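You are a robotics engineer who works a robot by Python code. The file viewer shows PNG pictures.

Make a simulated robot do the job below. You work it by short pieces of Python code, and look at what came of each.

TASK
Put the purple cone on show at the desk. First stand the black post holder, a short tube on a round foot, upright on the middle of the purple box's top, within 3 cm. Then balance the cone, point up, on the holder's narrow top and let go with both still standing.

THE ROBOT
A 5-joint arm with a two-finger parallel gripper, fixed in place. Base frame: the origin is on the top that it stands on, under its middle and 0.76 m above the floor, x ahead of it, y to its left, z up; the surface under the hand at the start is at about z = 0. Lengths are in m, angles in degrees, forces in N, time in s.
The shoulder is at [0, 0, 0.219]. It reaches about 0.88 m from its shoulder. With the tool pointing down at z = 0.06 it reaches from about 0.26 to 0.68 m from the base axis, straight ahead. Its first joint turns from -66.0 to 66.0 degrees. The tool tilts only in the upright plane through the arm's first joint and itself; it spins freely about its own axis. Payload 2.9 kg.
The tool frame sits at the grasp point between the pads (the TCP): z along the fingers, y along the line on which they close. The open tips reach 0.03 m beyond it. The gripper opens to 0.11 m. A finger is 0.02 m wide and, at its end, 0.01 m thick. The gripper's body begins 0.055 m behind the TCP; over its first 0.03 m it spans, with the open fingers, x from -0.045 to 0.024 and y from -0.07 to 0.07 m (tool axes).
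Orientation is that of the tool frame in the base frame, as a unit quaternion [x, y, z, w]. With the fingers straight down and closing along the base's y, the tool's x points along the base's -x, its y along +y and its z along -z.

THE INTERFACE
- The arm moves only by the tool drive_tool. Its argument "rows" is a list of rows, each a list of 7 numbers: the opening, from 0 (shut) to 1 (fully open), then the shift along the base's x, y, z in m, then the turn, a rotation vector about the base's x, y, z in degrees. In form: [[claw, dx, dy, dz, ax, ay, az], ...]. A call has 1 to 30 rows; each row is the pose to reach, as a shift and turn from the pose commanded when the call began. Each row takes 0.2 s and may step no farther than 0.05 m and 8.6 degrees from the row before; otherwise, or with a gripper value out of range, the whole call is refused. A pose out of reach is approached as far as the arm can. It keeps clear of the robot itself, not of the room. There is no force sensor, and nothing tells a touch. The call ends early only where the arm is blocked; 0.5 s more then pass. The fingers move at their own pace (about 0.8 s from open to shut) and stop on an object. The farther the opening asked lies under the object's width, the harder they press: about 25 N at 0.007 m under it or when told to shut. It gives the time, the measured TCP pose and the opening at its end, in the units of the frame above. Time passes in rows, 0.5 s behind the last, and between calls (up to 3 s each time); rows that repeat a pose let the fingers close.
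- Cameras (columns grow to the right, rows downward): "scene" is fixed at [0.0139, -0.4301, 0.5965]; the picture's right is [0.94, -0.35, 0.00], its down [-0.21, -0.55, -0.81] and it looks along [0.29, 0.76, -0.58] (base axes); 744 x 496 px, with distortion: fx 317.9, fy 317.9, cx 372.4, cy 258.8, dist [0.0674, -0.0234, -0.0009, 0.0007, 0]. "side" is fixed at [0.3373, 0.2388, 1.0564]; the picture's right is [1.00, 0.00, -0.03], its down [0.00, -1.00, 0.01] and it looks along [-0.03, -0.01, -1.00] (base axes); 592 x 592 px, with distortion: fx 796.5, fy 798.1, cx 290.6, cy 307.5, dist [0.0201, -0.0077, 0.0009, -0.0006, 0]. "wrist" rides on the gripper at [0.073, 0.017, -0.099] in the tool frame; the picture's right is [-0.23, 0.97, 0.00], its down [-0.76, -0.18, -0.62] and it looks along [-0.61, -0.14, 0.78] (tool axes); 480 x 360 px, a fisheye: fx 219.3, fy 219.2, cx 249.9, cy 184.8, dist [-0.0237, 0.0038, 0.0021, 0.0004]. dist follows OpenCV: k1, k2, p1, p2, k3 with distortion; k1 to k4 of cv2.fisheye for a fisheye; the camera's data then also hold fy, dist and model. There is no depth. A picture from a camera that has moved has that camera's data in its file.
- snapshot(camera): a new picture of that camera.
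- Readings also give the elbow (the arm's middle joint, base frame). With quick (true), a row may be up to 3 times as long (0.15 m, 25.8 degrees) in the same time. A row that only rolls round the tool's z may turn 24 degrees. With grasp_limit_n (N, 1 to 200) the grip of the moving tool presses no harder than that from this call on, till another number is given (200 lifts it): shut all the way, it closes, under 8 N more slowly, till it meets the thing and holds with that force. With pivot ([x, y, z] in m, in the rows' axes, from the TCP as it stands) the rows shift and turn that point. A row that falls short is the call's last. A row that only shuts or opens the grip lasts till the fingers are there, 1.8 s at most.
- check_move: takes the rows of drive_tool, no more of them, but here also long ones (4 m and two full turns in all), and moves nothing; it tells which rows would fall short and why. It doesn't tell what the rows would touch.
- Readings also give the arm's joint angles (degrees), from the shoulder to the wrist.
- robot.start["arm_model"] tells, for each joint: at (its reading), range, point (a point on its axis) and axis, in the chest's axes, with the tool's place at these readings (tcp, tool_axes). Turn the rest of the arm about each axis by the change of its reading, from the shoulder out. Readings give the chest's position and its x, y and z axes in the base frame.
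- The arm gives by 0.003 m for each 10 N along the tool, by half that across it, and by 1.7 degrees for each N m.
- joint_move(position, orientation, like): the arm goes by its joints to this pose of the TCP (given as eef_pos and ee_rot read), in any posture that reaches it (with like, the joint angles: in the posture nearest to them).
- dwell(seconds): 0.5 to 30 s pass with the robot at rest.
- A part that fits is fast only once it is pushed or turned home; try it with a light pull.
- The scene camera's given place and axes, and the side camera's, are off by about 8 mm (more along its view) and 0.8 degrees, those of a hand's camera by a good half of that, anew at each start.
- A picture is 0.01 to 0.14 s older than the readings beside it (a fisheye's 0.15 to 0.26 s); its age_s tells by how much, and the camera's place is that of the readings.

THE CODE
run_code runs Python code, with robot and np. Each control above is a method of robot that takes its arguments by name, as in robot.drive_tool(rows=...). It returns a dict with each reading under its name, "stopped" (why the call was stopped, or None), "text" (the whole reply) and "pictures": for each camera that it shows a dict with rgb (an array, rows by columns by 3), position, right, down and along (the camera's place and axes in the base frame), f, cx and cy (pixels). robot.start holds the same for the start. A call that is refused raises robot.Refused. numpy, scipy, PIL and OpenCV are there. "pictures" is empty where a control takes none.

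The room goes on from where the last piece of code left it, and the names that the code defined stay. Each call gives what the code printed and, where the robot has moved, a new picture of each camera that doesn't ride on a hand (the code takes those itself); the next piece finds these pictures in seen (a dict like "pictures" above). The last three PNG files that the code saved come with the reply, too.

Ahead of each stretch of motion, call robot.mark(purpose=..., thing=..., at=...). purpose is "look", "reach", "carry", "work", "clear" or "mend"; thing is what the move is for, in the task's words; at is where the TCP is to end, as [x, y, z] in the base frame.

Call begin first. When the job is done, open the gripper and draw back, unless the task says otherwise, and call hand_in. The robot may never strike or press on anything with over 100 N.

Request:
begin()

```text
The code runs in /workdir/runs/start0.
clock: 0.0
eef_pos: [0.4192, -0.026, 0.3655]
ee_rot: [0.0, 1.0, 0.0, 0.0]
width: 0.1103
joint angles: [3.5, 8.5, 0.0, 83.7, 0.0, 87.7, -3.5]
elbow: [0.0816, -0.0031, 0.5526]
chest position: [0.0001, 0.0001, 0.2189]
chest axes: [[1.0, 0.0, 0.0], [0.0, 1.0, 0.0], [0.0, 0.0, 1.0]]
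at 0 s; pictures: scene, side
```

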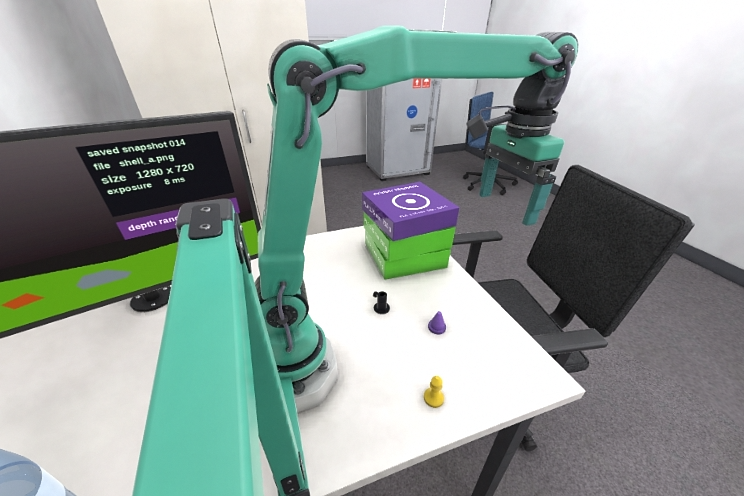

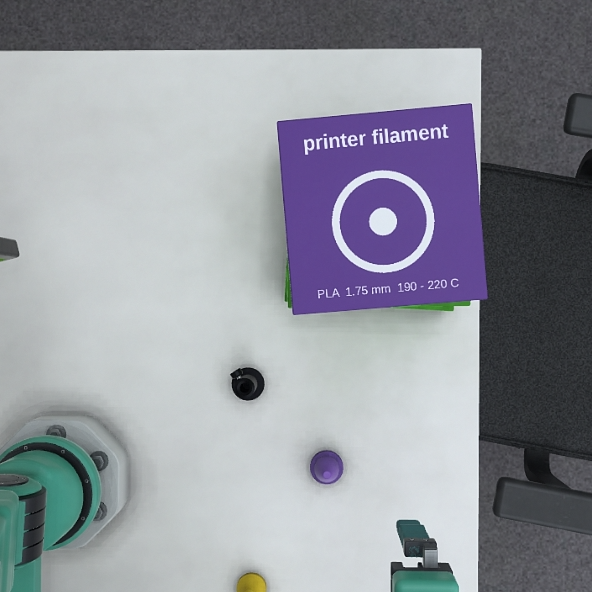

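```python
import cv2
from PIL import Image
st=robot.start
print(st.keys())
print(st['text'])
print(st['arm_model'])
for k,p in st['pictures'].items():
    print(k,{a:(b if a!='rgb' else b.shape) for a,b in p.items()})
def crop(p,box,s,name):
    im=Image.fromarray(p['rgb']).crop(box)
    im=im.resize((im.width*s,im.height*s),Image.BICUBIC); im.save(name)
P=st['pictures']
crop(P['scene'],(340,170,480,350),6,'a.png')
crop(P['side'],(210,340,370,500),6,'b.png')
w=robot.snapshot(camera='wrist')
print(w.keys())
pw=w['pictures']['wrist']
print({a:(b if a!='rgb' else b.shape) for a,b in pw.items()})
crop(pw,(0,0,480,360),2,'c.png')
```

```text
dict_keys(['stopped', 'text', 'clock', 'eef_pos', 'ee_rot', 'width', 'joint angles', 'elbow', 'chest position', 'chest axes', 'pictures', 'arm_model'])
clock: 0.0
eef_pos: [0.4192, -0.026, 0.3655]
ee_rot: [0.0, 1.0, 0.0, 0.0]
width: 0.1103
joint angles: [3.5, 8.5, 0.0, 83.7, 0.0, 87.7, -3.5]
elbow: [0.0816, -0.0031, 0.5526]
chest position: [0.0001, 0.0001, 0.2189]
chest axes: [[1.0, 0.0, 0.0], [0.0, 1.0, 0.0], [0.0, 0.0, 1.0]]
{'at': [3.5, 8.54, 0.0, 83.74, 0.0, 87.72, -3.49], 'range': [[-64.0, 64.0], [-84.0, 118.0], [0.0, 0.0], [2.0, 147.0], [0.0, 0.0], [-107.0, 124.0], [-172.0, 172.0]], 'point': [[0.0, 0.0, -0.119], [0.0, 0.0, 0.0], [0.0151, -0.0009, 0.1009], [0.0791, -0.0048, 0.3319], [0.1888, -0.0115, 0.3567], [0.4193, -0.0256, 0.3475], [0.4193, -0.0256, 0.2815]], 'axis': [[0.0, 0.0, -1.0], [0.061, 0.9981, 0.0], [0.0, 0.0, 0.0], [0.061, 0.9981, 0.0], [0.0, 0.0, 0.0], [0.061, 0.9981, 0.0], [0.0001, 0.0, -1.0]], 'slides': [False, False, False, False, False, False, False], 'tcp': [0.4194, -0.0256, 0.1465], 'tool_axes': [[-1.0, 0.0001, -0.0001], [0.0001, 1.0, 0.0], [0.0001, 0.0, -1.0]]}
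scene {'position': array([ 0.0139, -0.4301,  0.5965]), 'right': array([ 0.9358, -0.3526,  0.    ]), 'down': array([-0.206 , -0.5469, -0.8115]), 'along': array([ 0.2861,  0.7594, -0.5844]), 'f': 317.9, 'cx': 372.4, 'cy': 258.8, 'fy': 317.9, 'dist': array([ 0.0674, -0.0234, -0.0009,  0.0007,  0.    ]), 'model': 'radial', 'age_s': 0.085, 'rgb': (496, 744, 3)}
wrist {'position': array([ 0.3454, -0.0103,  0.4645]), 'right': array([2.266e-01, 9.740e-01, 7.000e-04]), 'down': array([ 0.7614, -0.1776,  0.6233]), 'along': array([ 0.6073, -0.1407, -0.7819]), 'f': 219.3, 'cx': 249.9, 'cy': 184.8, 'fy': 219.2, 'dist': array([-0.0237,  0.0038,  0.0021,  0.0004]), 'model': 'fisheye', 'age_s': 0.196, 'rgb': (360, 480, 3)}
side {'position': array([0.3373, 0.2388, 1.0564]), 'right': array([ 0.9995,  0.    , -0.0332]), 'down': array([ 3.000e-04, -9.999e-01,  1.020e-02]), 'along': array([-0.0331, -0.0102, -0.9994]), 'f': 796.5, 'cx': 290.6, 'cy': 307.5, 'fy': 798.1, 'dist': array([ 0.0201, -0.0077,  0.0009, -0.0006,  0.    ]), 'model': 'radial', 'age_s': 0.112, 'rgb': (592, 592, 3)}
dict_keys(['stopped', 'text', 'taken', 'pictures'])
{'position': array([ 0.3454, -0.0103,  0.4645]), 'right': array([2.266e-01, 9.740e-01, 7.000e-04]), 'down': array([ 0.7614, -0.1776,  0.6233]), 'along': array([ 0.6073, -0.1407, -0.7819]), 'f': 219.3, 'cx': 249.9, 'cy': 184.8, 'fy': 219.2, 'dist': array([-0.0237,  0.0038,  0.0021,  0.0004]), 'model': 'fisheye', 'age_s': 0.196, 'rgb': (360, 480, 3)}
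at 0 s; pictures: a.png, b.png, c.png
```

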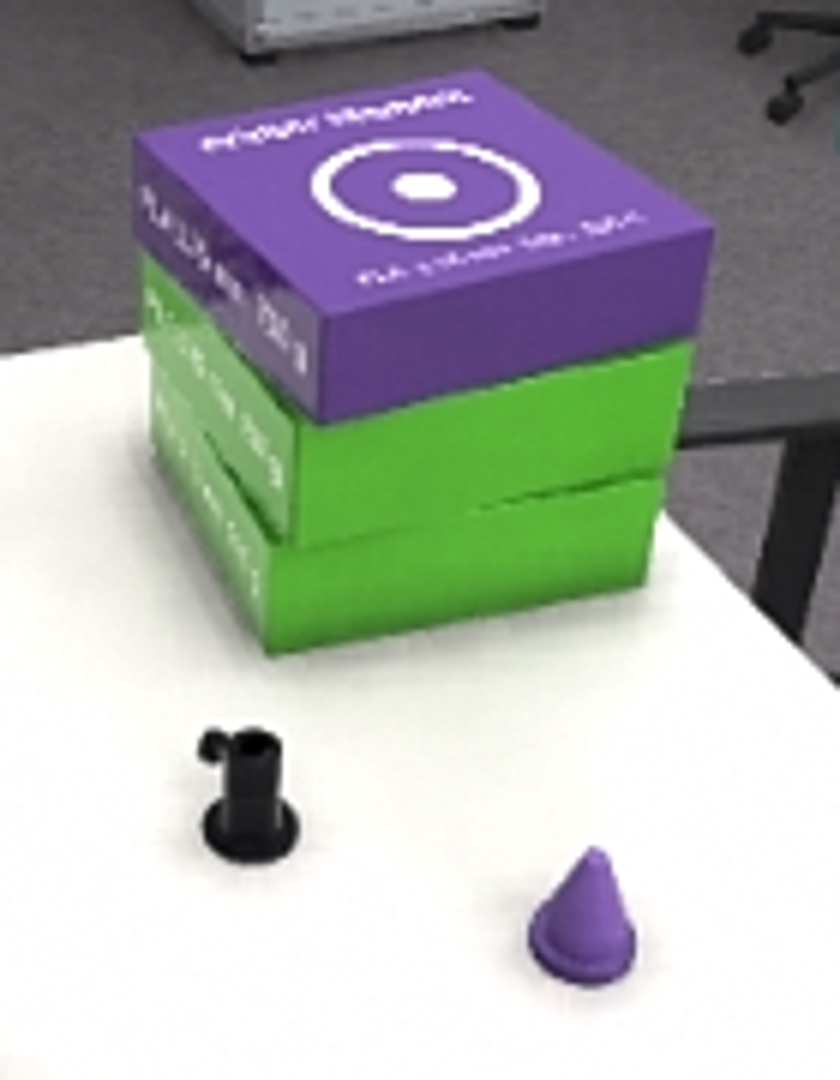

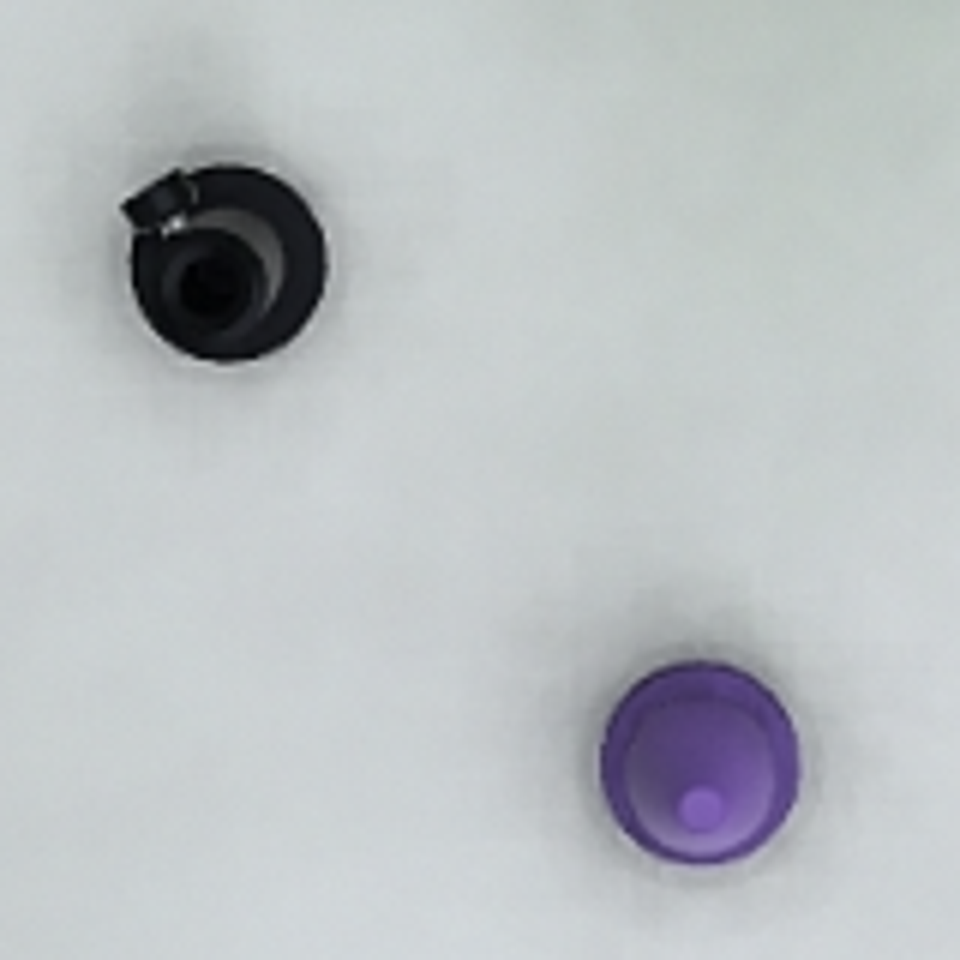

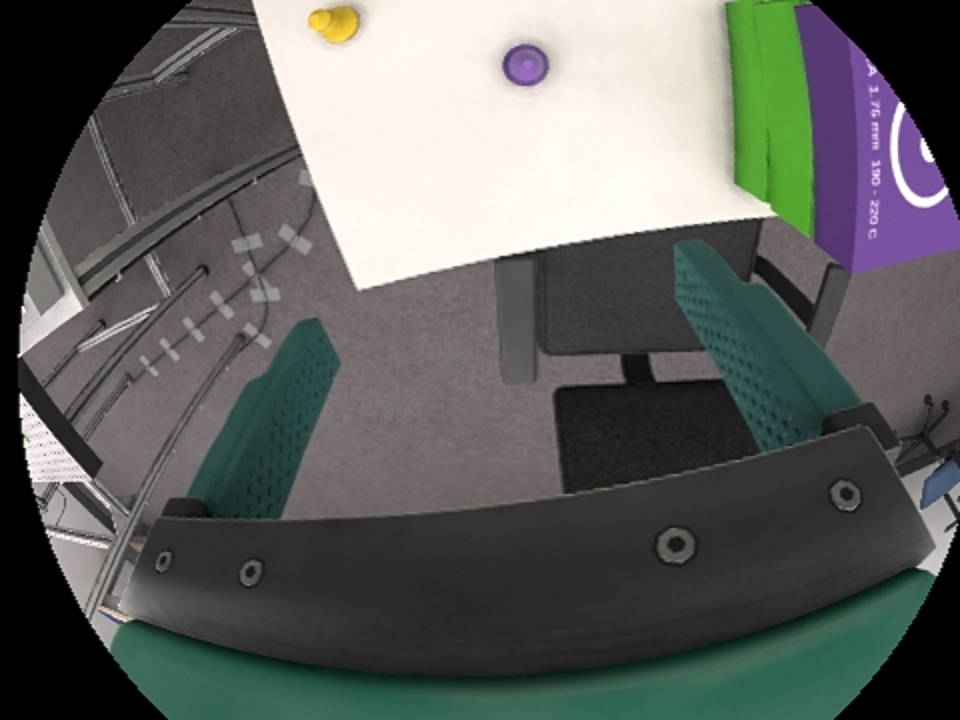

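```python
from scipy.spatial.transform import Rotation as R
from scipy.optimize import least_squares
def Kof(p): return np.array([[p['f'],0,p['cx']],[0,p['fy'],p['cy']],[0,0,1.]])
def Rof(p):
    M=np.array([p['right'],p['down'],p['along']],float)
    u,s,vt=np.linalg.svd(M); return u@vt
def ray(p,uv):
    a=np.array(uv,float).reshape(-1,1,2)
    if p['model']=='fisheye': n=cv2.fisheye.undistortPoints(a,Kof(p),np.array(p['dist'],float))
    else: n=cv2.undistortPoints(a,Kof(p),np.array(p['dist'],float))
    n=n.reshape(-1,2); d=np.c_[n,np.ones(len(n))]@Rof(p)
    d/=np.linalg.norm(d,axis=1,keepdims=True)
    return d[0] if np.ndim(uv)==1 else d
def proj(p,X):
    X1=np.atleast_2d(np.array(X,float)); c=(X1-p['position'])@Rof(p).T
    if p['model']=='fisheye':
        r=np.hypot(c[:,0],c[:,1]); th=np.arctan2(r,c[:,2]); k=p['dist']
        td=th*(1+k[0]*th**2+k[1]*th**4+k[2]*th**6+k[3]*th**8)
        uv=np.c_[p['f']*td*c[:,0]/r+p['cx'],p['fy']*td*c[:,1]/r+p['cy']]
    else:
        uv=cv2.projectPoints(c.reshape(-1,1,3),np.zeros(3),np.zeros(3),Kof(p),np.array(p['dist'],float))[0].reshape(-1,2)
    return uv[0] if np.ndim(X)==1 else uv
def onz(p,uv,z):
    d=ray(p,uv); t=(z-p['position'][2])/d[...,2]
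    return p['position']+d*np.expand_dims(t,-1)
def tri(obs):
    A=np.zeros((3,3));b=np.zeros(3)
    for p,uv in obs:
        d=ray(p,uv);M=np.eye(3)-np.outer(d,d);A+=M;b+=M@p['position']
    X=np.linalg.solve(A,b)
    return X,[np.round(proj(p,X)-uv,1) for p,uv in obs]
def c2(x,y,box,s): return np.array([box[0]+(x+.5)/s-.5,box[1]+(y+.5)/s-.5])
S0,D0,W0=P['scene'],P['side'],pw
A=lambda x,y:c2(x,y,(340,170),6); B=lambda x,y:c2(x,y,(210,340),6); C=lambda x,y:c2(x,y,(0,0),2)
np.set_printoptions(precision=4,suppress=True)
print('holder top',tri([(S0,A(255,743)),(D0,B(210,283))]))
print('holder foot',tri([(S0,A(251,826)),(D0,B(229,263))]))
print('cone top',tri([(S0,A(595,853)),(D0,B(701,808))]),tri([(S0,A(595,853)),(D0,B(701,808)),(W0,C(528,64))]))
print('cone base',tri([(S0,A(583,937)),(D0,B(700,762))]),tri([(S0,A(583,937)),(D0,B(700,762)),(W0,C(525,65))]))
print('dot',tri([(S0,A(424,186)),(D0,(383,221))]))
for a,b in [((135,133),(277.5,121)),((478,68),(471.5,103.5)),((714,227),(487,298.5)),((325,316),(293,314))]:
    print('corner',tri([(S0,A(*a)),(D0,b)]))
print('table corner',onz(S0,(584,391),0),onz(W0,C(360,290),0), onz(D0,(481,48),0),onz(D0,(479,590),0))
print(onz(D0,B(229,263),0.005),onz(S0,A(251,826),0.005))
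print(onz(D0,B(700,762),0.005),onz(S0,A(583,937),0.005),onz(W0,C(525,65),0.005))
crop(D0,(225,360,275,410),16,'a.png');crop(S0,(362,282,402,322),20,'b.png');crop(S0,(417,302,457,342),20,'c.png')
```

```text
holder top (array([0.2479, 0.1277, 0.053 ]), [array([-0.9, -0.1]), array([1.6, 0.8])])
holder foot (array([0.2473, 0.1271, 0.0052]), [array([-0.7, -0.1]), array([1.2, 0.5])])
cone top (array([0.3497, 0.019 , 0.0546]), [array([-0.3, -0. ]), array([0.4, 0.3])]) (array([0.3449, 0.0173, 0.058 ]), [array([-1.5, -0. ]), array([-3.4,  2.2]), array([1.4, 3.6])])
cone base (array([0.3502, 0.0186, 0.007 ]), [array([-0.3, -0. ]), array([0.5, 0.3])]) (array([0.345 , 0.017 , 0.0109]), [array([-1.7, -0.1]), array([-3.4,  2.1]), array([1.2, 3.6])])
dot (array([0.4106, 0.3217, 0.1957]), [array([-1., -0.]), array([2.3, 1.1])])
corner (array([0.299 , 0.4287, 0.1966]), [array([-1.5, -0.2]), array([4. , 1.7])])
corner (array([0.5049, 0.4472, 0.1933]), [array([-0.8,  0. ]), array([2.1, 1. ])])
corner (array([0.5208, 0.2393, 0.1925]), [array([-0.4,  0. ]), array([0.8, 0.5])])
corner (array([0.3143, 0.2216, 0.1965]), [array([-1.3, -0.1]), array([2.7, 1.3])])
table corner [ 0.5414 -0.2266  0.    ] [ 0.5436 -0.2339  0.    ] [0.5518 0.5674 0.    ] [ 0.5506 -0.143   0.    ]
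[0.2457 0.1278 0.005 ] [0.2489 0.1265 0.005 ]
[0.3495 0.0185 0.005 ] [0.352  0.0198 0.005 ] [0.337  0.0167 0.005 ]
at 0 s; pictures: a.png, b.png, c.png
```

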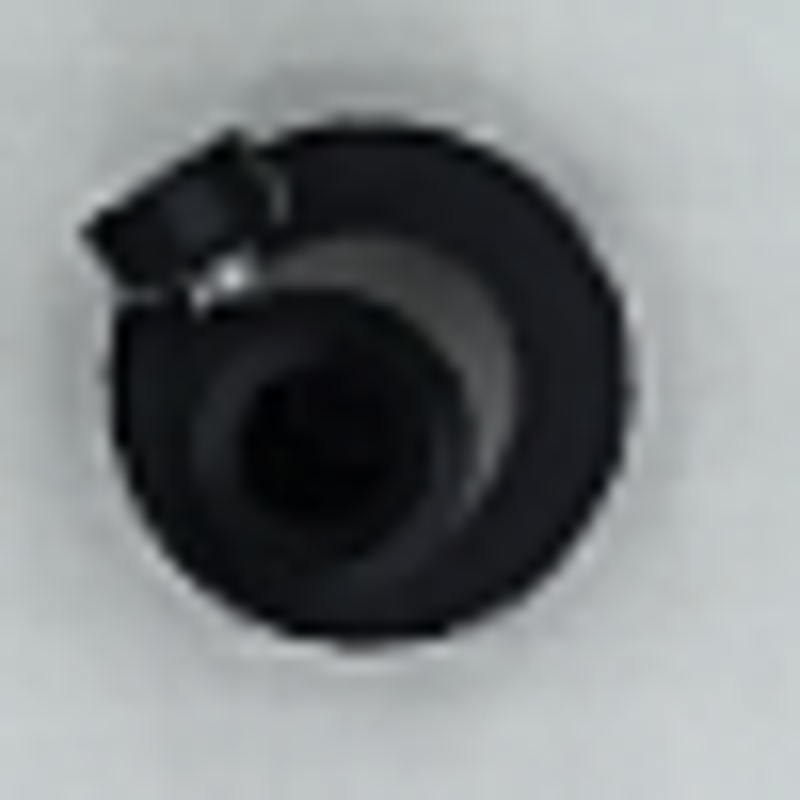

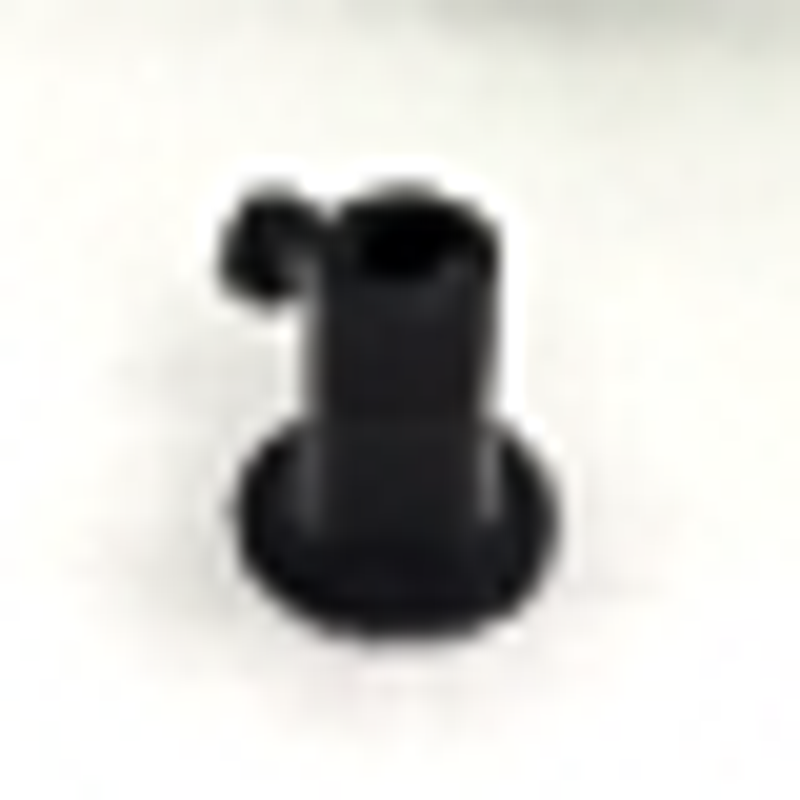

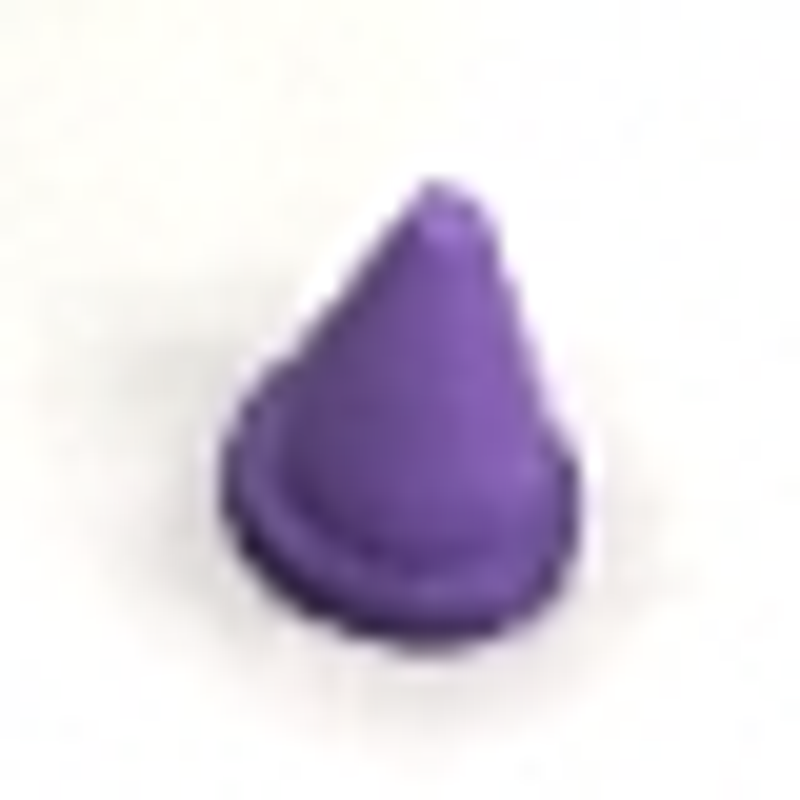

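```python
def pose(r): return np.array(r['eef_pos'],float),R.from_quat(r['ee_rot'])
p0,R0=pose(st)
def overlay(p,box,s,pts,name,gamma=1.0):
    im=Image.fromarray(p['rgb']).crop(box); im=np.array(im.resize((im.width*s,im.height*s),Image.BICUBIC))
    if gamma!=1: im=(255*(im/255.)**gamma).astype(np.uint8)
    for uv in pts:
        x=(uv[0]-box[0]+.5)*s-.5;y=(uv[1]-box[1]+.5)*s-.5
        cv2.circle(im,(int(round(x)),int(round(y))),2,(255,0,0),-1)
    Image.fromarray(im).save(name)
tips=np.array([[x,sg*y,0.03] for sg in(1,-1) for x in(-.01,.01) for y in(.055,.065)])
T=p0+R0.apply(tips)
overlay(D0,(370,492,470,592),9,proj(D0,T),'a.png')
overlay(S0,(460,110,580,240),7,proj(S0,T),'b.png')
overlay(W0,(60,100,460,280),3,proj(W0,T),'c.png')
def mkrows(cur_p,cur_R,poses):
    return [[float(c),*map(float,np.array(p)-cur_p),*map(float,(Rr*cur_R.inv()).as_rotvec(degrees=True))] for c,p,Rr in poses]
Rg=R.from_euler('z',-55,degrees=True)*R0
for tgt in [(0.243,0.126,0.13),(0.243,0.126,0.045),(0.243,0.126,0.27),(0.405,0.334,0.35),(0.405,0.334,0.24),(0.345,0.018,0.031)]:
    print(tgt,robot.check_move(rows=mkrows(p0,R0,[(0.6,tgt,Rg)]))['text'])
```

```text
(0.243, 0.126, 0.13) every row is in reach
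(0.243, 0.126, 0.045) every row is in reach
(0.243, 0.126, 0.27) every row is in reach
(0.405, 0.334, 0.35) every row is in reach
(0.405, 0.334, 0.24) every row is in reach
(0.345, 0.018, 0.031) every row is in reach
at 0 s; pictures: scene, side, a.png, b.png, c.png
```

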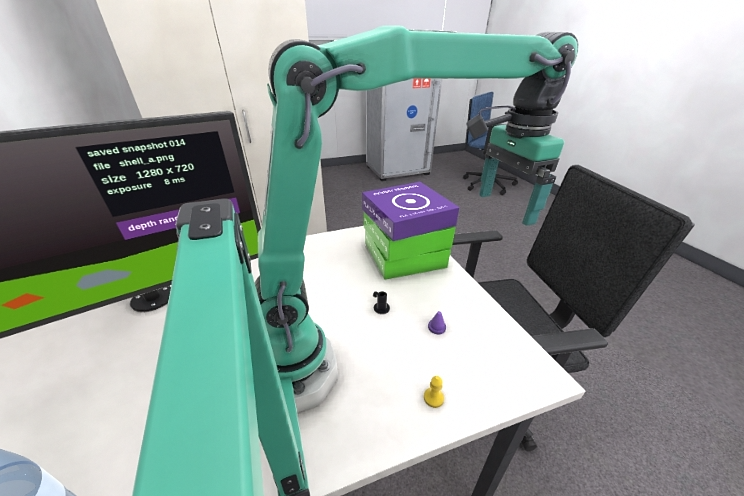

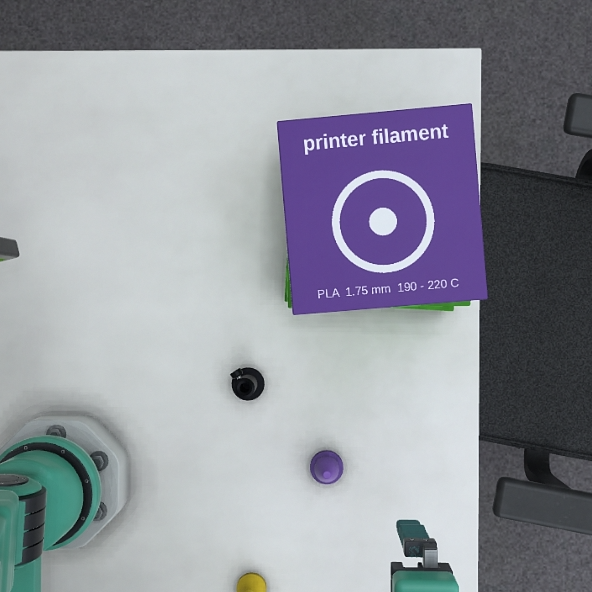

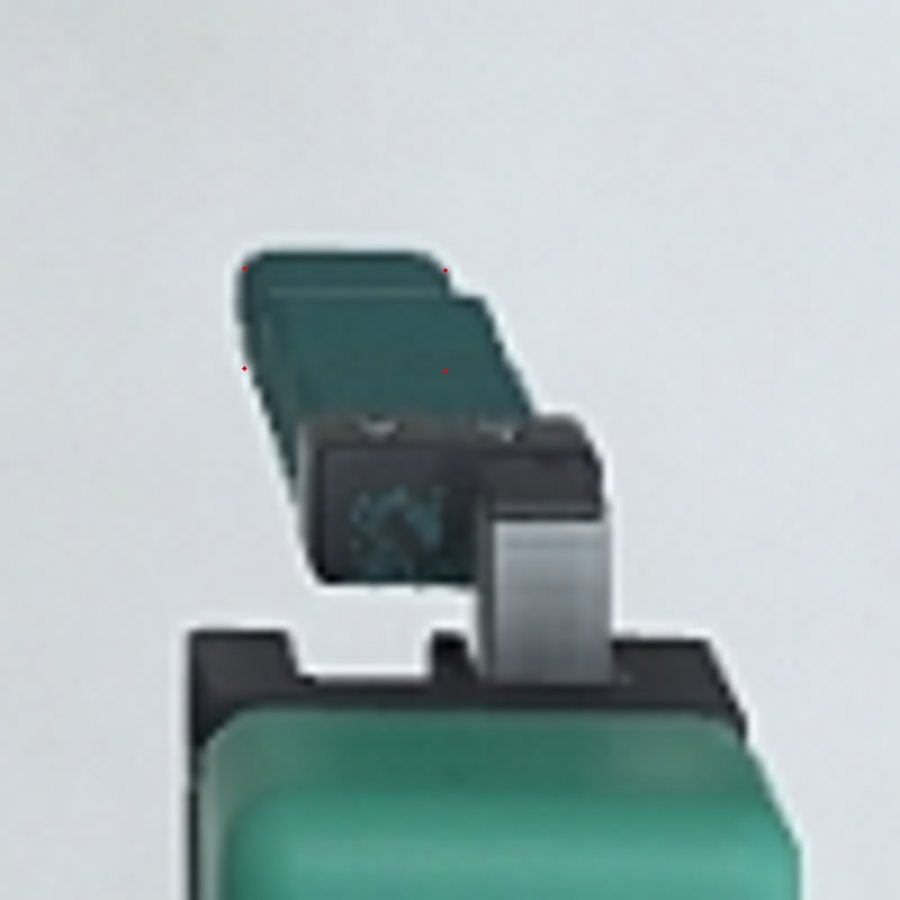

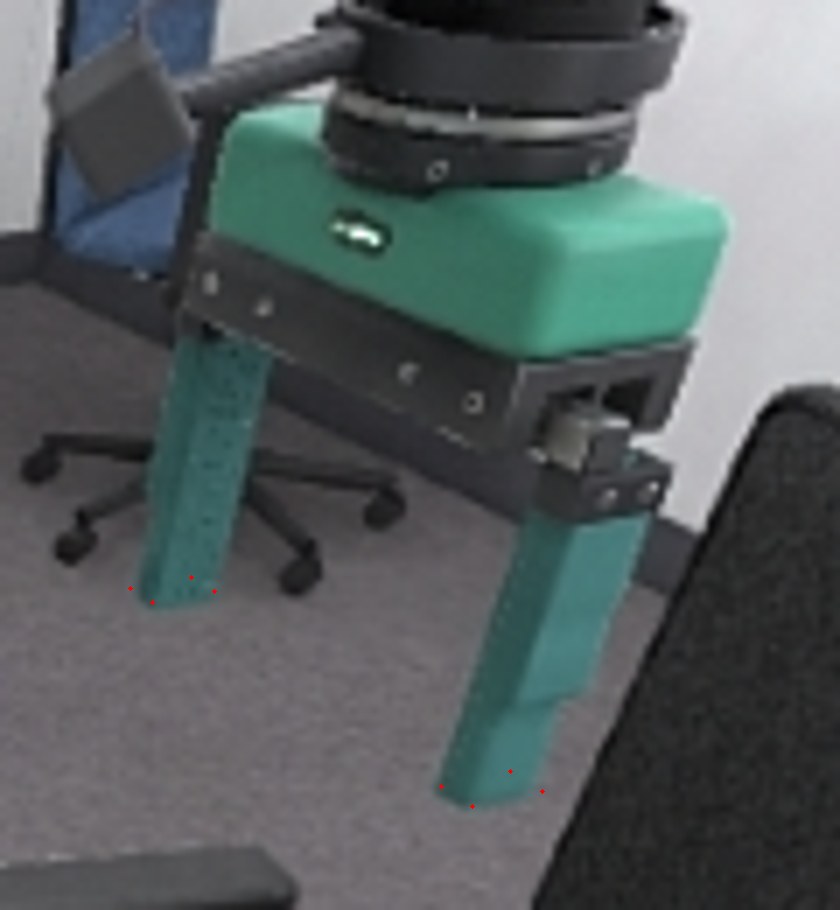

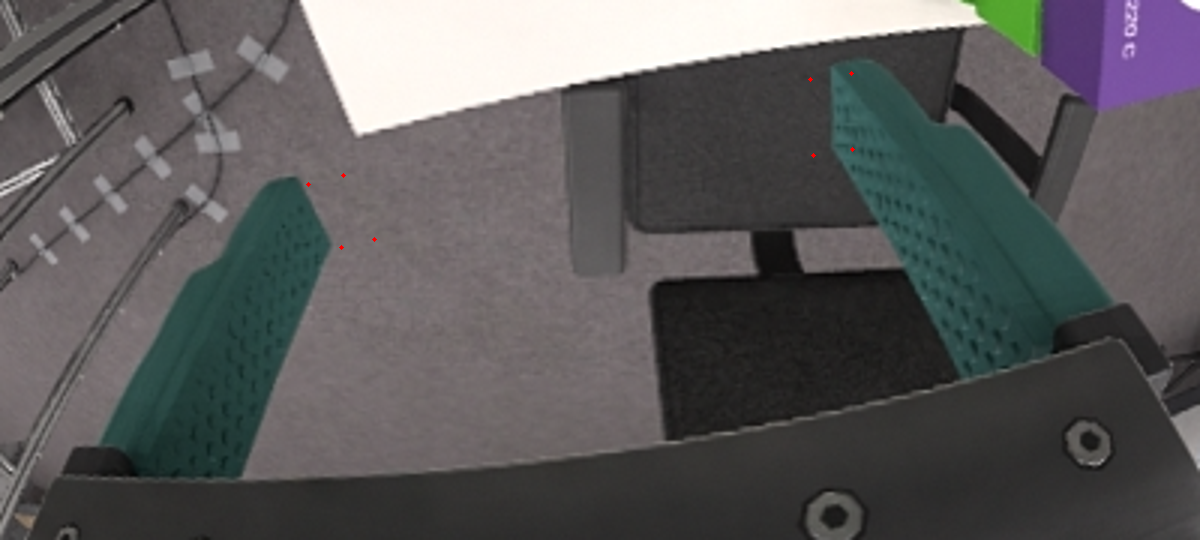

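```python
def grid(p,box,s,name,gamma=1.0,pts=(),step=10):
    im=Image.fromarray(p['rgb']).crop(box); im=np.array(im.resize((im.width*s,im.height*s),Image.BICUBIC))
    if gamma!=1: im=(255*(im/255.)**gamma).astype(np.uint8)
    for uv in pts:
        x=(uv[0]-box[0]+.5)*s-.5;y=(uv[1]-box[1]+.5)*s-.5
        cv2.circle(im,(int(round(x)),int(round(y))),1,(255,0,0),-1)
    Image.fromarray(im).save(name)
grid(W0,(120,145,190,215),12,'a.png',0.7)
grid(W0,(320,105,390,175),12,'b.png',0.7)
grid(W0,(350,0,480,150),7,'c.png',0.8)
```

```text
at 0 s; pictures: a.png, b.png, c.png
```

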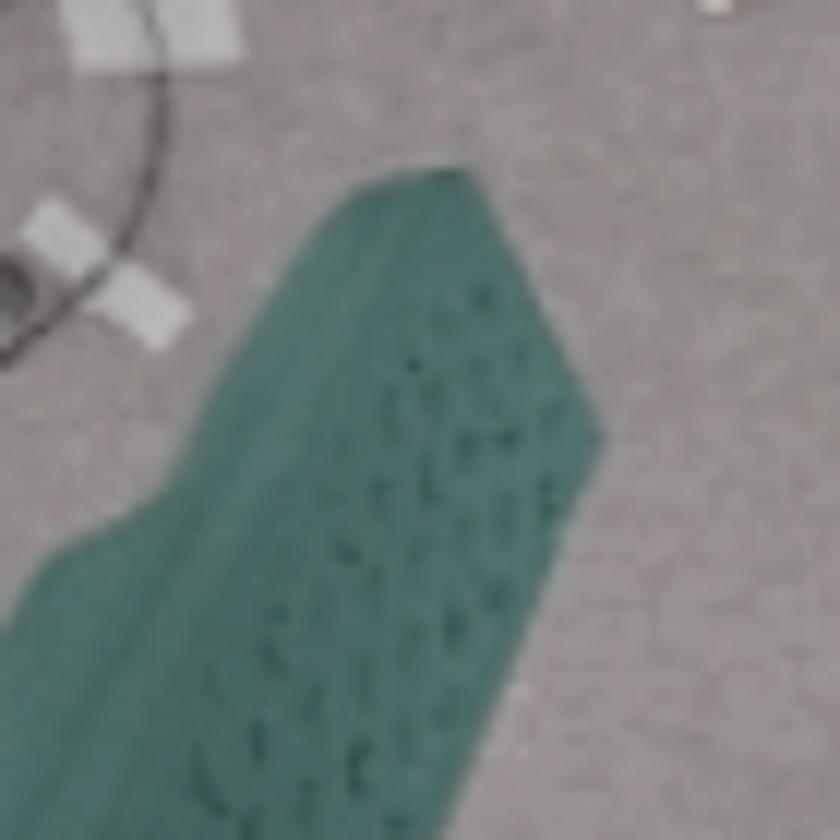

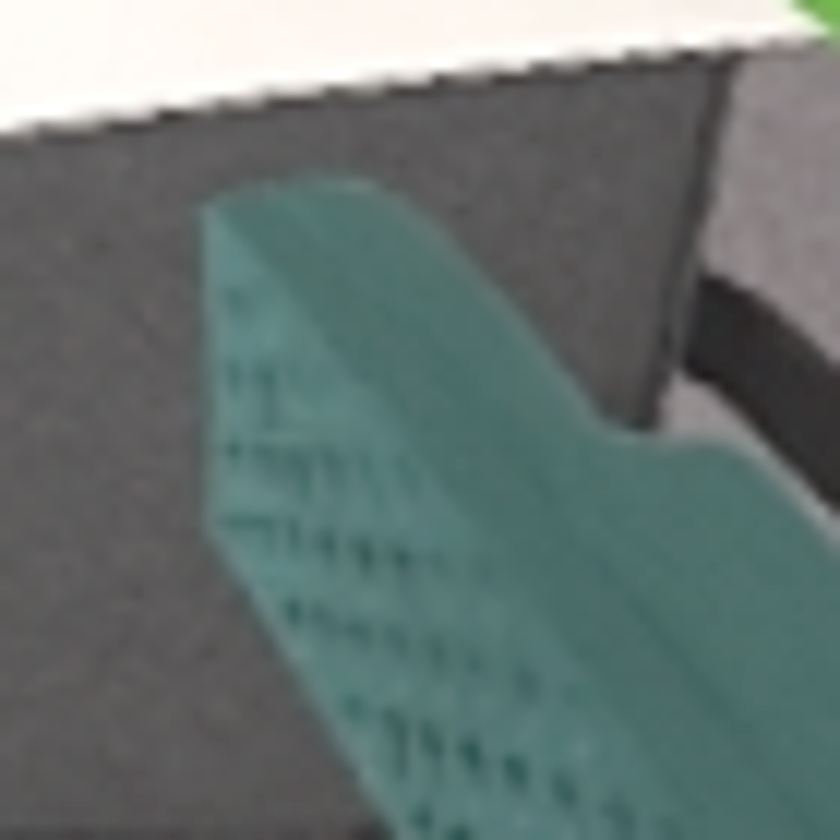

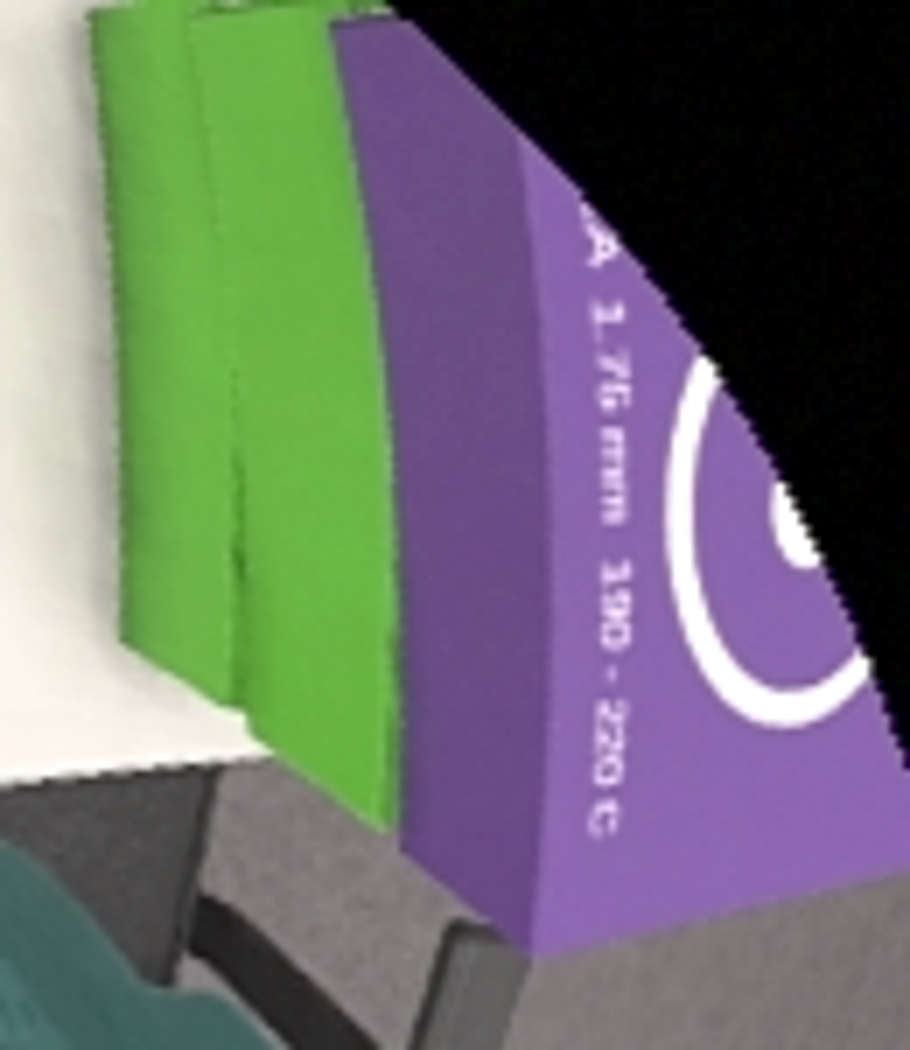

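```python
# nominal wrist mount in tool frame
mount_p=R0.inv().apply(W0['position']-p0); mount_R=R0.inv().as_matrix()@Rof(W0).T
print(mount_p,mount_R.T)
def toolpose_of(p):
    Rt=Rof(p).T@mount_R.T
    return p['position']-Rt@mount_p,R.from_matrix(Rt)
cal={'scene':np.zeros(6),'side':np.zeros(6),'wrist':np.zeros(6)}
def camname(p): return 'wrist' if p['model']=='fisheye' else ('scene' if p['f']<400 else 'side')
def fix(p,cal_=None):
    c=(cal_ or cal)[camname(p)]; M=Rof(p)
    q=dict(p); q['position']=p['position']+M.T@c[:3]
    M2=(M.T@R.from_rotvec(c[3:]).as_matrix()).T
    q['right'],q['down'],q['along']=M2
    return q
OBS=[]  # (pic, fn(params)->X, uv, sigma,label)
PAR={} ; PRI={}
def par(n,v,s=None):
    PAR[n]=v
    if s: PRI[n]=(v,s)
def pt(n,X,zs=None):
    par(n+'x',X[0]);par(n+'y',X[1]);par(n+'z',X[2],zs)
def G(n): return lambda q:np.array([q[n+'x'],q[n+'y'],q[n+'z']])
def Gz(n,z): return lambda q:np.array([q[n+'x'],q[n+'y'],q[z] if isinstance(z,str) else z])
def tipf(tp,w,sx,sy,out=0): 
    return lambda q:tp[0]+tp[1].apply([sx*q['fw'],sy*(w/2+q['fo']+out),q['fz']])
par('fw',0.01,0.0007);par('fo',0.,0.0005);par('fz',0.03,0.0007);par('zt',0,0.001);par('zb',0.195)
def xy(n,X): par(n+'x',X[0]);par(n+'y',X[1])
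def ob(p,f,uv,s,l): OBS.append((p,f,np.array(uv,float),s,l))
tp0=(p0,R0)
ob(W0,tipf(tp0,.11,1,-1),c2(466,166,(120,145),12),.6,'Lf+')
ob(W0,tipf(tp0,.11,-1,-1),c2(609,437,(120,145),12),.6,'Lf-')
ob(W0,tipf(tp0,.11,1,1),c2(201,203,(320,105),12),.6,'Rf+')
ob(W0,tipf(tp0,.11,-1,1),c2(205,528,(320,105),12),.6,'Rf-')
ob(D0,tipf(tp0,.11,0,1,0.01),c2(343,249,(370,492),9),1.,'sidef')
ob(S0,tipf(tp0,.11,1,-1),c2(436,793,(460,110),7),.7,'scf1')
ob(S0,tipf(tp0,.11,1,1),c2(158,610,(460,110),7),.7,'scf2')
ob(S0,tipf(tp0,.11,-1,1),c2(214,599,(460,110),7),.7,'scf3')
for n,a,b,X in [('NW',(135,133),(277.5,121),(.3,.43)),('NE',(478,68),(471.5,103.5),(.5,.45)),('SE',(714,227),(487,298.5),(.52,.24)),('SW',(325,316),(293,314),(.31,.22)),('dot',(424,186),(383,221),(.41,.32))]:
    xy(n,X); ob(S0,Gz(n,'zb'),A(*a),.5,n+'s'); ob(D0,Gz(n,'zb'),b,.6,n+'d')
ob(W0,Gz('SE','zb'),c2(531,960,(350,0),7),.5,'SEw')
xy('tc',(.54,-.23)); ob(S0,Gz('tc','zt'),(584,391),1,'tcs'); ob(W0,Gz('tc','zt'),c2(358,136,(60,100),3),.6,'tcw')
xy('gSE',(.5,.23)); ob(S0,Gz('gSE','zt'),A(646,586),.6,'gSEs'); ob(W0,Gz('gSE','zt'),c2(121,640,(350,0),7),.6,'gSEw')
xy('gSW',(.3,.23)); ob(S0,Gz('gSW','zt'),A(268,658),.6,'gSWs'); ob(W0,Gz('gSW','zt'),c2(88,8,(350,0),7),.8,'gSWw')
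xy('C',(.35,.02));par('Ch',.055);par('Cb',.005,.002)
ob(S0,Gz('C','Ch'),c2(452,208,(417,302),20),.5,'Cts');ob(D0,Gz('C','Ch'),B(701,808),.4,'Ctd');ob(W0,Gz('C','Ch'),C(528,64),.7,'Ctw')
ob(S0,Gz('C','Cb'),c2(402,497,(417,302),20),.5,'Cbs');ob(D0,Gz('C','Cb'),B(700,762),.4,'Cbd');ob(W0,Gz('C','Cb'),C(525.5,65),.5,'Cbw')
xy('H',(.247,.127));par('Hh',.053);par('Hb',.003,.002)
ob(S0,Gz('H','Hh'),c2(412,245,(362,282),20),.5,'Hts');ob(D0,Gz('H','Hh'),c2(333,435,(225,360),16),.5,'Htd')
ob(S0,Gz('H','Hb'),c2(397,520,(362,282),20),.5,'Hbs');ob(D0,Gz('H','Hb'),c2(372,383,(225,360),16),.4,'Hbd')
EXTRA=[]
def solve(verbose=True):
    names=list(PAR); cams=['scene','side','wrist']
    x0=np.r_[np.concatenate([cal[c] for c in cams]),[PAR[n] for n in names]]
    sig={'scene':[.006,.006,.014,.01,.01,.01],'side':[.006,.006,.014,.01,.01,.01],'wrist':[.004,.004,.01,.006,.006,.006]}
    def un(x): return {c:x[6*i:6*i+6] for i,c in enumerate(cams)},dict(zip(names,x[18:]))
    def res(x):
        c,q=un(x); r=[]; cache={}
        def fx(p):
            if id(p) not in cache: cache[id(p)]=fix(p,c)
            return cache[id(p)]
        for p,f,uv,s,l in OBS: r.append((proj(fx(p),f(q))-uv)/s)
        for k in cams: r.append(c[k]/sig[k])
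        r.append([(q[n]-v)/s for n,(v,s) in PRI.items()])
        for e in EXTRA: r.append(e(fx,q))
        return np.concatenate(r)
    o=least_squares(res,x0,x_scale=0.01,loss='soft_l1',f_scale=2)
    c,q=un(o.x); cal.update(c); PAR.update(q)
    sd=np.sqrt(np.diag(np.linalg.pinv(o.jac.T@o.jac)))
    for i,k in enumerate(cams): print(k,cal[k][:3],np.degrees(cal[k][3:]),'sd',sd[6*i:6*i+3])
    print(', '.join(f'{n}={q[n]:.4f}({s*1000:.1f})' for n,s in zip(names,sd[18:])))
    if verbose: print(' '.join(f'{l}:{np.round(proj(fix(p),f(q))-uv,1)}' for p,f,uv,s,l in OBS))
    print('cost',o.cost)
solve()
```

```text
[ 0.0738  0.0157 -0.099 ] [[-0.2266  0.974  -0.0007]
 [-0.7615 -0.1776 -0.6234]
 [-0.6073 -0.1407  0.7819]]
scene [-0.0012  0.003  -0.012 ] [ 0.1022 -0.1968 -0.6132] sd [0.0032 0.0028 0.0032]
side [0.0001 0.0024 0.0019] [-0.0338 -0.0076 -0.1547] sd [0.0033 0.0038 0.0054]
wrist [ 0.0042 -0.0022  0.0203] [-0.1075 -0.1992 -0.0377] sd [0.0007 0.0007 0.0012]
fw=0.0093(0.2), fo=-0.0000(0.4), fz=0.0299(0.7), zt=-0.0000(0.9), zb=0.1985(1.6), NWx=0.2944(2.0), NWy=0.4267(3.0), NEx=0.5005(2.1), NEy=0.4443(3.1), SEx=0.5182(1.4), SEy=0.2375(1.8), SWx=0.3116(1.4), SWy=0.2201(1.8), dotx=0.4075(1.5), doty=0.3199(2.3), tcx=0.5479(2.1), tcy=-0.2287(2.0), gSEx=0.5040(2.0), gSEy=0.2236(2.5), gSWx=0.2971(2.1), gSWy=0.2350(2.5), Cx=0.3498(1.3), Cy=0.0162(1.2), Ch=0.0532(1.9), Cb=0.0048(1.5), Hx=0.2462(1.6), Hy=0.1249(1.6), Hh=0.0503(2.1), Hb=0.0030(1.6)
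Lf+:[0.1 0.1] Lf-:[-0.1 -0. ] Rf+:[-0.2 -0.2] Rf-:[0.3 0.2] sidef:[-0.1  0. ] scf1:[0.1 0.1] scf2:[-0.2  0.2] scf3:[-0.   0.3] NWs:[-0.4  0. ] NWd:[0.2 0.1] NEs:[0.4 0. ] NEd:[-0.1 -0.1] SEs:[ 0.5 -0.4] SEd:[-0.  -0.1] SWs:[-0.3 -0.1] SWd:[0.2 0.1] dots:[0.1 0.2] dotd:[-0.  -0.1] SEw:[-0.1 -0.3] tcs:[ 0.4 -0.8] tcw:[-0.2 -0.2] gSEs:[-0.4  0.1] gSEw:[-0.1  0.3] gSWs:[-0.3  0.1] gSWw:[-0.1  0.4] Cts:[-0.   0.2] Ctd:[0.1 0.2] Ctw:[ 0.2 -0.1] Cbs:[ 0.  -0.2] Cbd:[-0.1 -0.2] Cbw:[-0.   0.1] Hts:[-0.1  0.2] Htd:[-0.5  0.4] Hbs:[ 0.2 -0.2] Hbd:[ 0.3 -0.3]
cost 10.355756322851732
at 0 s; pictures: none, as the robot has not moved
```

```python
from scipy.interpolate import CubicSpline
cmd={'p':p0.copy(),'R':R0,'c':1.0}
def path(ctrl,n,Rend=None,cend=None,rspan=(0,1),cspan=(0,1),ease=True):
    # Bezier through control points (first is current), eased by arc length
    pts=np.array([cmd['p']]+[np.array(c,float) for c in ctrl])
    from math import comb
    u=np.linspace(0,1,400);k=len(pts)-1
    Bz=sum(comb(k,i)*(u**i*(1-u)**(k-i))[:,None]*pts[i] for i in range(k+1))
    s=np.r_[0,np.cumsum(np.linalg.norm(np.diff(Bz,axis=0),axis=1))]
    Rend=Rend if Rend is not None else cmd['R']; cend=cmd['c'] if cend is None else cend
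    rv=(Rend*cmd['R'].inv()).as_rotvec(); out=[]
    for i in range(1,n+1):
        t=i/n; e=(0.25*t+0.75*(3*t*t-2*t**3)) if ease else t
        p=np.array([np.interp(e*s[-1],s,Bz[:,j]) for j in range(3)])
        fr=np.clip((t-rspan[0])/(rspan[1]-rspan[0]),0,1); fc=np.clip((t-cspan[0])/(cspan[1]-cspan[0]),0,1)
        out.append((cmd['c']+(cend-cmd['c'])*fc,p,R.from_rotvec(rv*fr)*cmd['R']))
    return out
def go(poses,**kw):
    rows=mkrows(cmd['p'],cmd['R'],poses)
    r=robot.drive_tool(rows=rows,**kw)
    cmd.update(c=poses[-1][0],p=np.array(poses[-1][1],float),R=poses[-1][2])
    print(r['text'], '| stopped',r['stopped'],'| cmd',cmd['p'])
    return r
def wsnap(): return robot.snapshot(camera='wrist')['pictures']['wrist']
tgt=[0.2462,0.1249,0.11]
ps=path([[0.27,0.10,0.25],tgt],11,Rg,0.6,rspan=(0,0.9),cspan=(0,0.7))
print(np.array([p for c,p,_ in ps])); print(robot.check_move(rows=mkrows(cmd['p'],cmd['R'],ps))['text'])
robot.mark(purpose='reach',thing='black post holder',at=[0.2462,0.1249,0.043])
r1=go(ps)
W1=wsnap(); print({a:b for a,b in W1.items() if a!='rgb'})
grid(W1,(0,0,480,360),2,'a.png',0.8,pts=proj(fix(W1),[Gz('H','Hh')(PAR),Gz('H','Hb')(PAR)]))
```

```text
[[ 0.4099 -0.0182  0.3582]
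 [ 0.3938 -0.0045  0.3449]
 [ 0.3729  0.0133  0.3262]
 [ 0.349   0.0336  0.3027]
 [ 0.3244  0.0547  0.2748]
 [ 0.3011  0.0749  0.2435]
 [ 0.281   0.0927  0.2102]
 [ 0.2654  0.1066  0.1771]
 [ 0.2548  0.1164  0.1471]
 [ 0.2488  0.1222  0.1237]
 [ 0.2462  0.1249  0.11  ]]
every row is in reach
clock: 2.9
eef_pos: [0.2461, 0.1252, 0.1096]
ee_rot: [0.461, 0.887, 0.001, 0.0]
width: 0.066
joint angles: [-27.0, 1.9, 0.0, 139.4, 0.0, 38.6, 82.0]
elbow: [0.037, 0.0197, 0.5589]
joints allow a turn about the tool's z of: [90.0, -250.0]
chest position: [0.0001, 0.0001, 0.2189]
chest axes: [[1.0, 0.0, 0.0], [0.0, 1.0, 0.0], [0.0, 0.0, 1.0]] | stopped None | cmd [0.2462 0.1249 0.11  ]
{'position': array([0.2175, 0.1953, 0.2094]), 'right': array([0.9274, 0.374 , 0.    ]), 'down': array([ 0.2928, -0.7261,  0.6221]), 'along': array([ 0.2328, -0.577 , -0.7829]), 'f': 219.3, 'cx': 249.9, 'cy': 184.8, 'fy': 219.2, 'dist': array([-0.0237,  0.0038,  0.0021,  0.0004]), 'model': 'fisheye', 'age_s': 0.211}
at 3 s; pictures: scene, side, a.png
```

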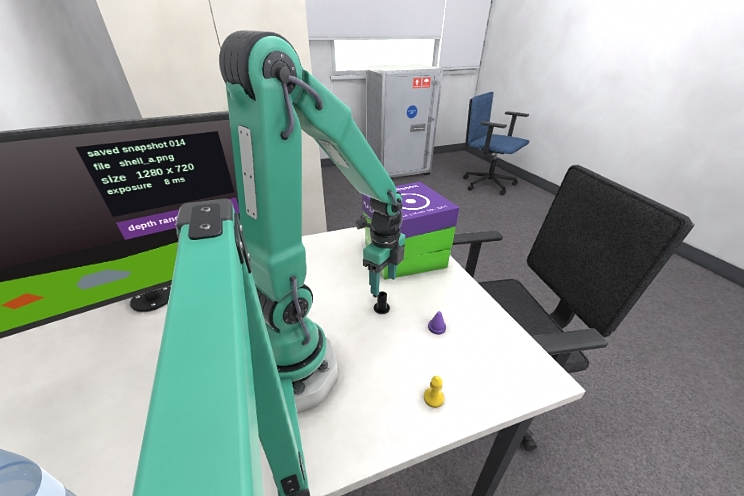

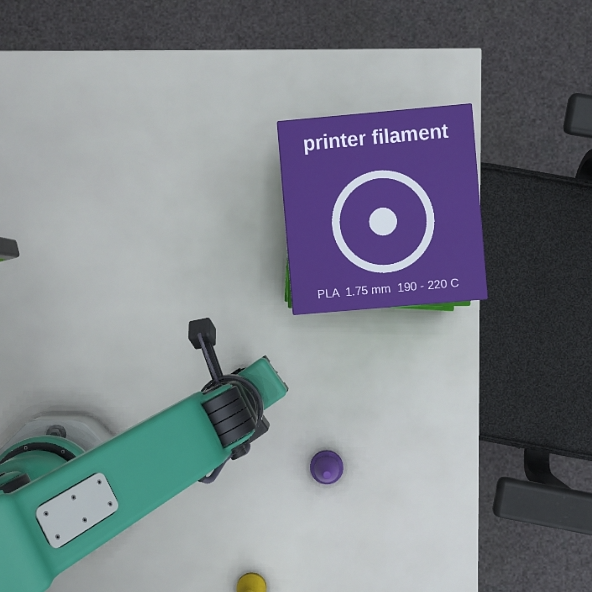

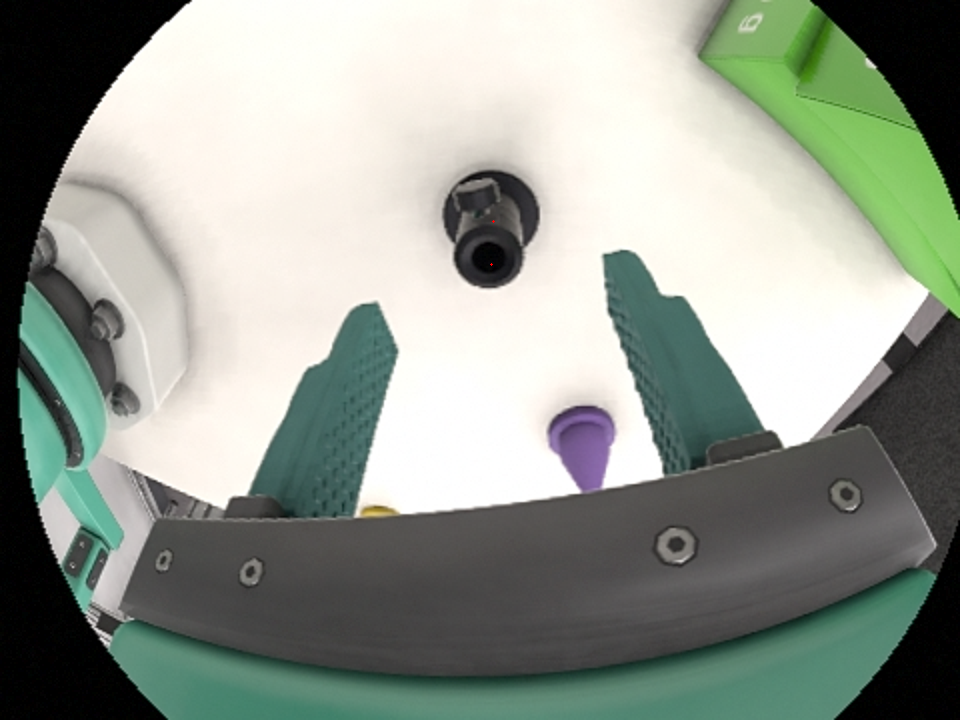

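```python
def circ(c,r,n=40):
    a=np.linspace(0,2*np.pi,n,endpoint=False); return np.array(c)+r*np.c_[np.cos(a),np.sin(a),0*a]
grid(W1,(210,75,285,150),12,'a.png',0.55)
grid(W1,(260,190,325,255),14,'b.png',1.0)
grid(W1,(160,110,340,200),7,'c.png',0.8)
```

```text
at 3 s; pictures: a.png, b.png, c.png
```

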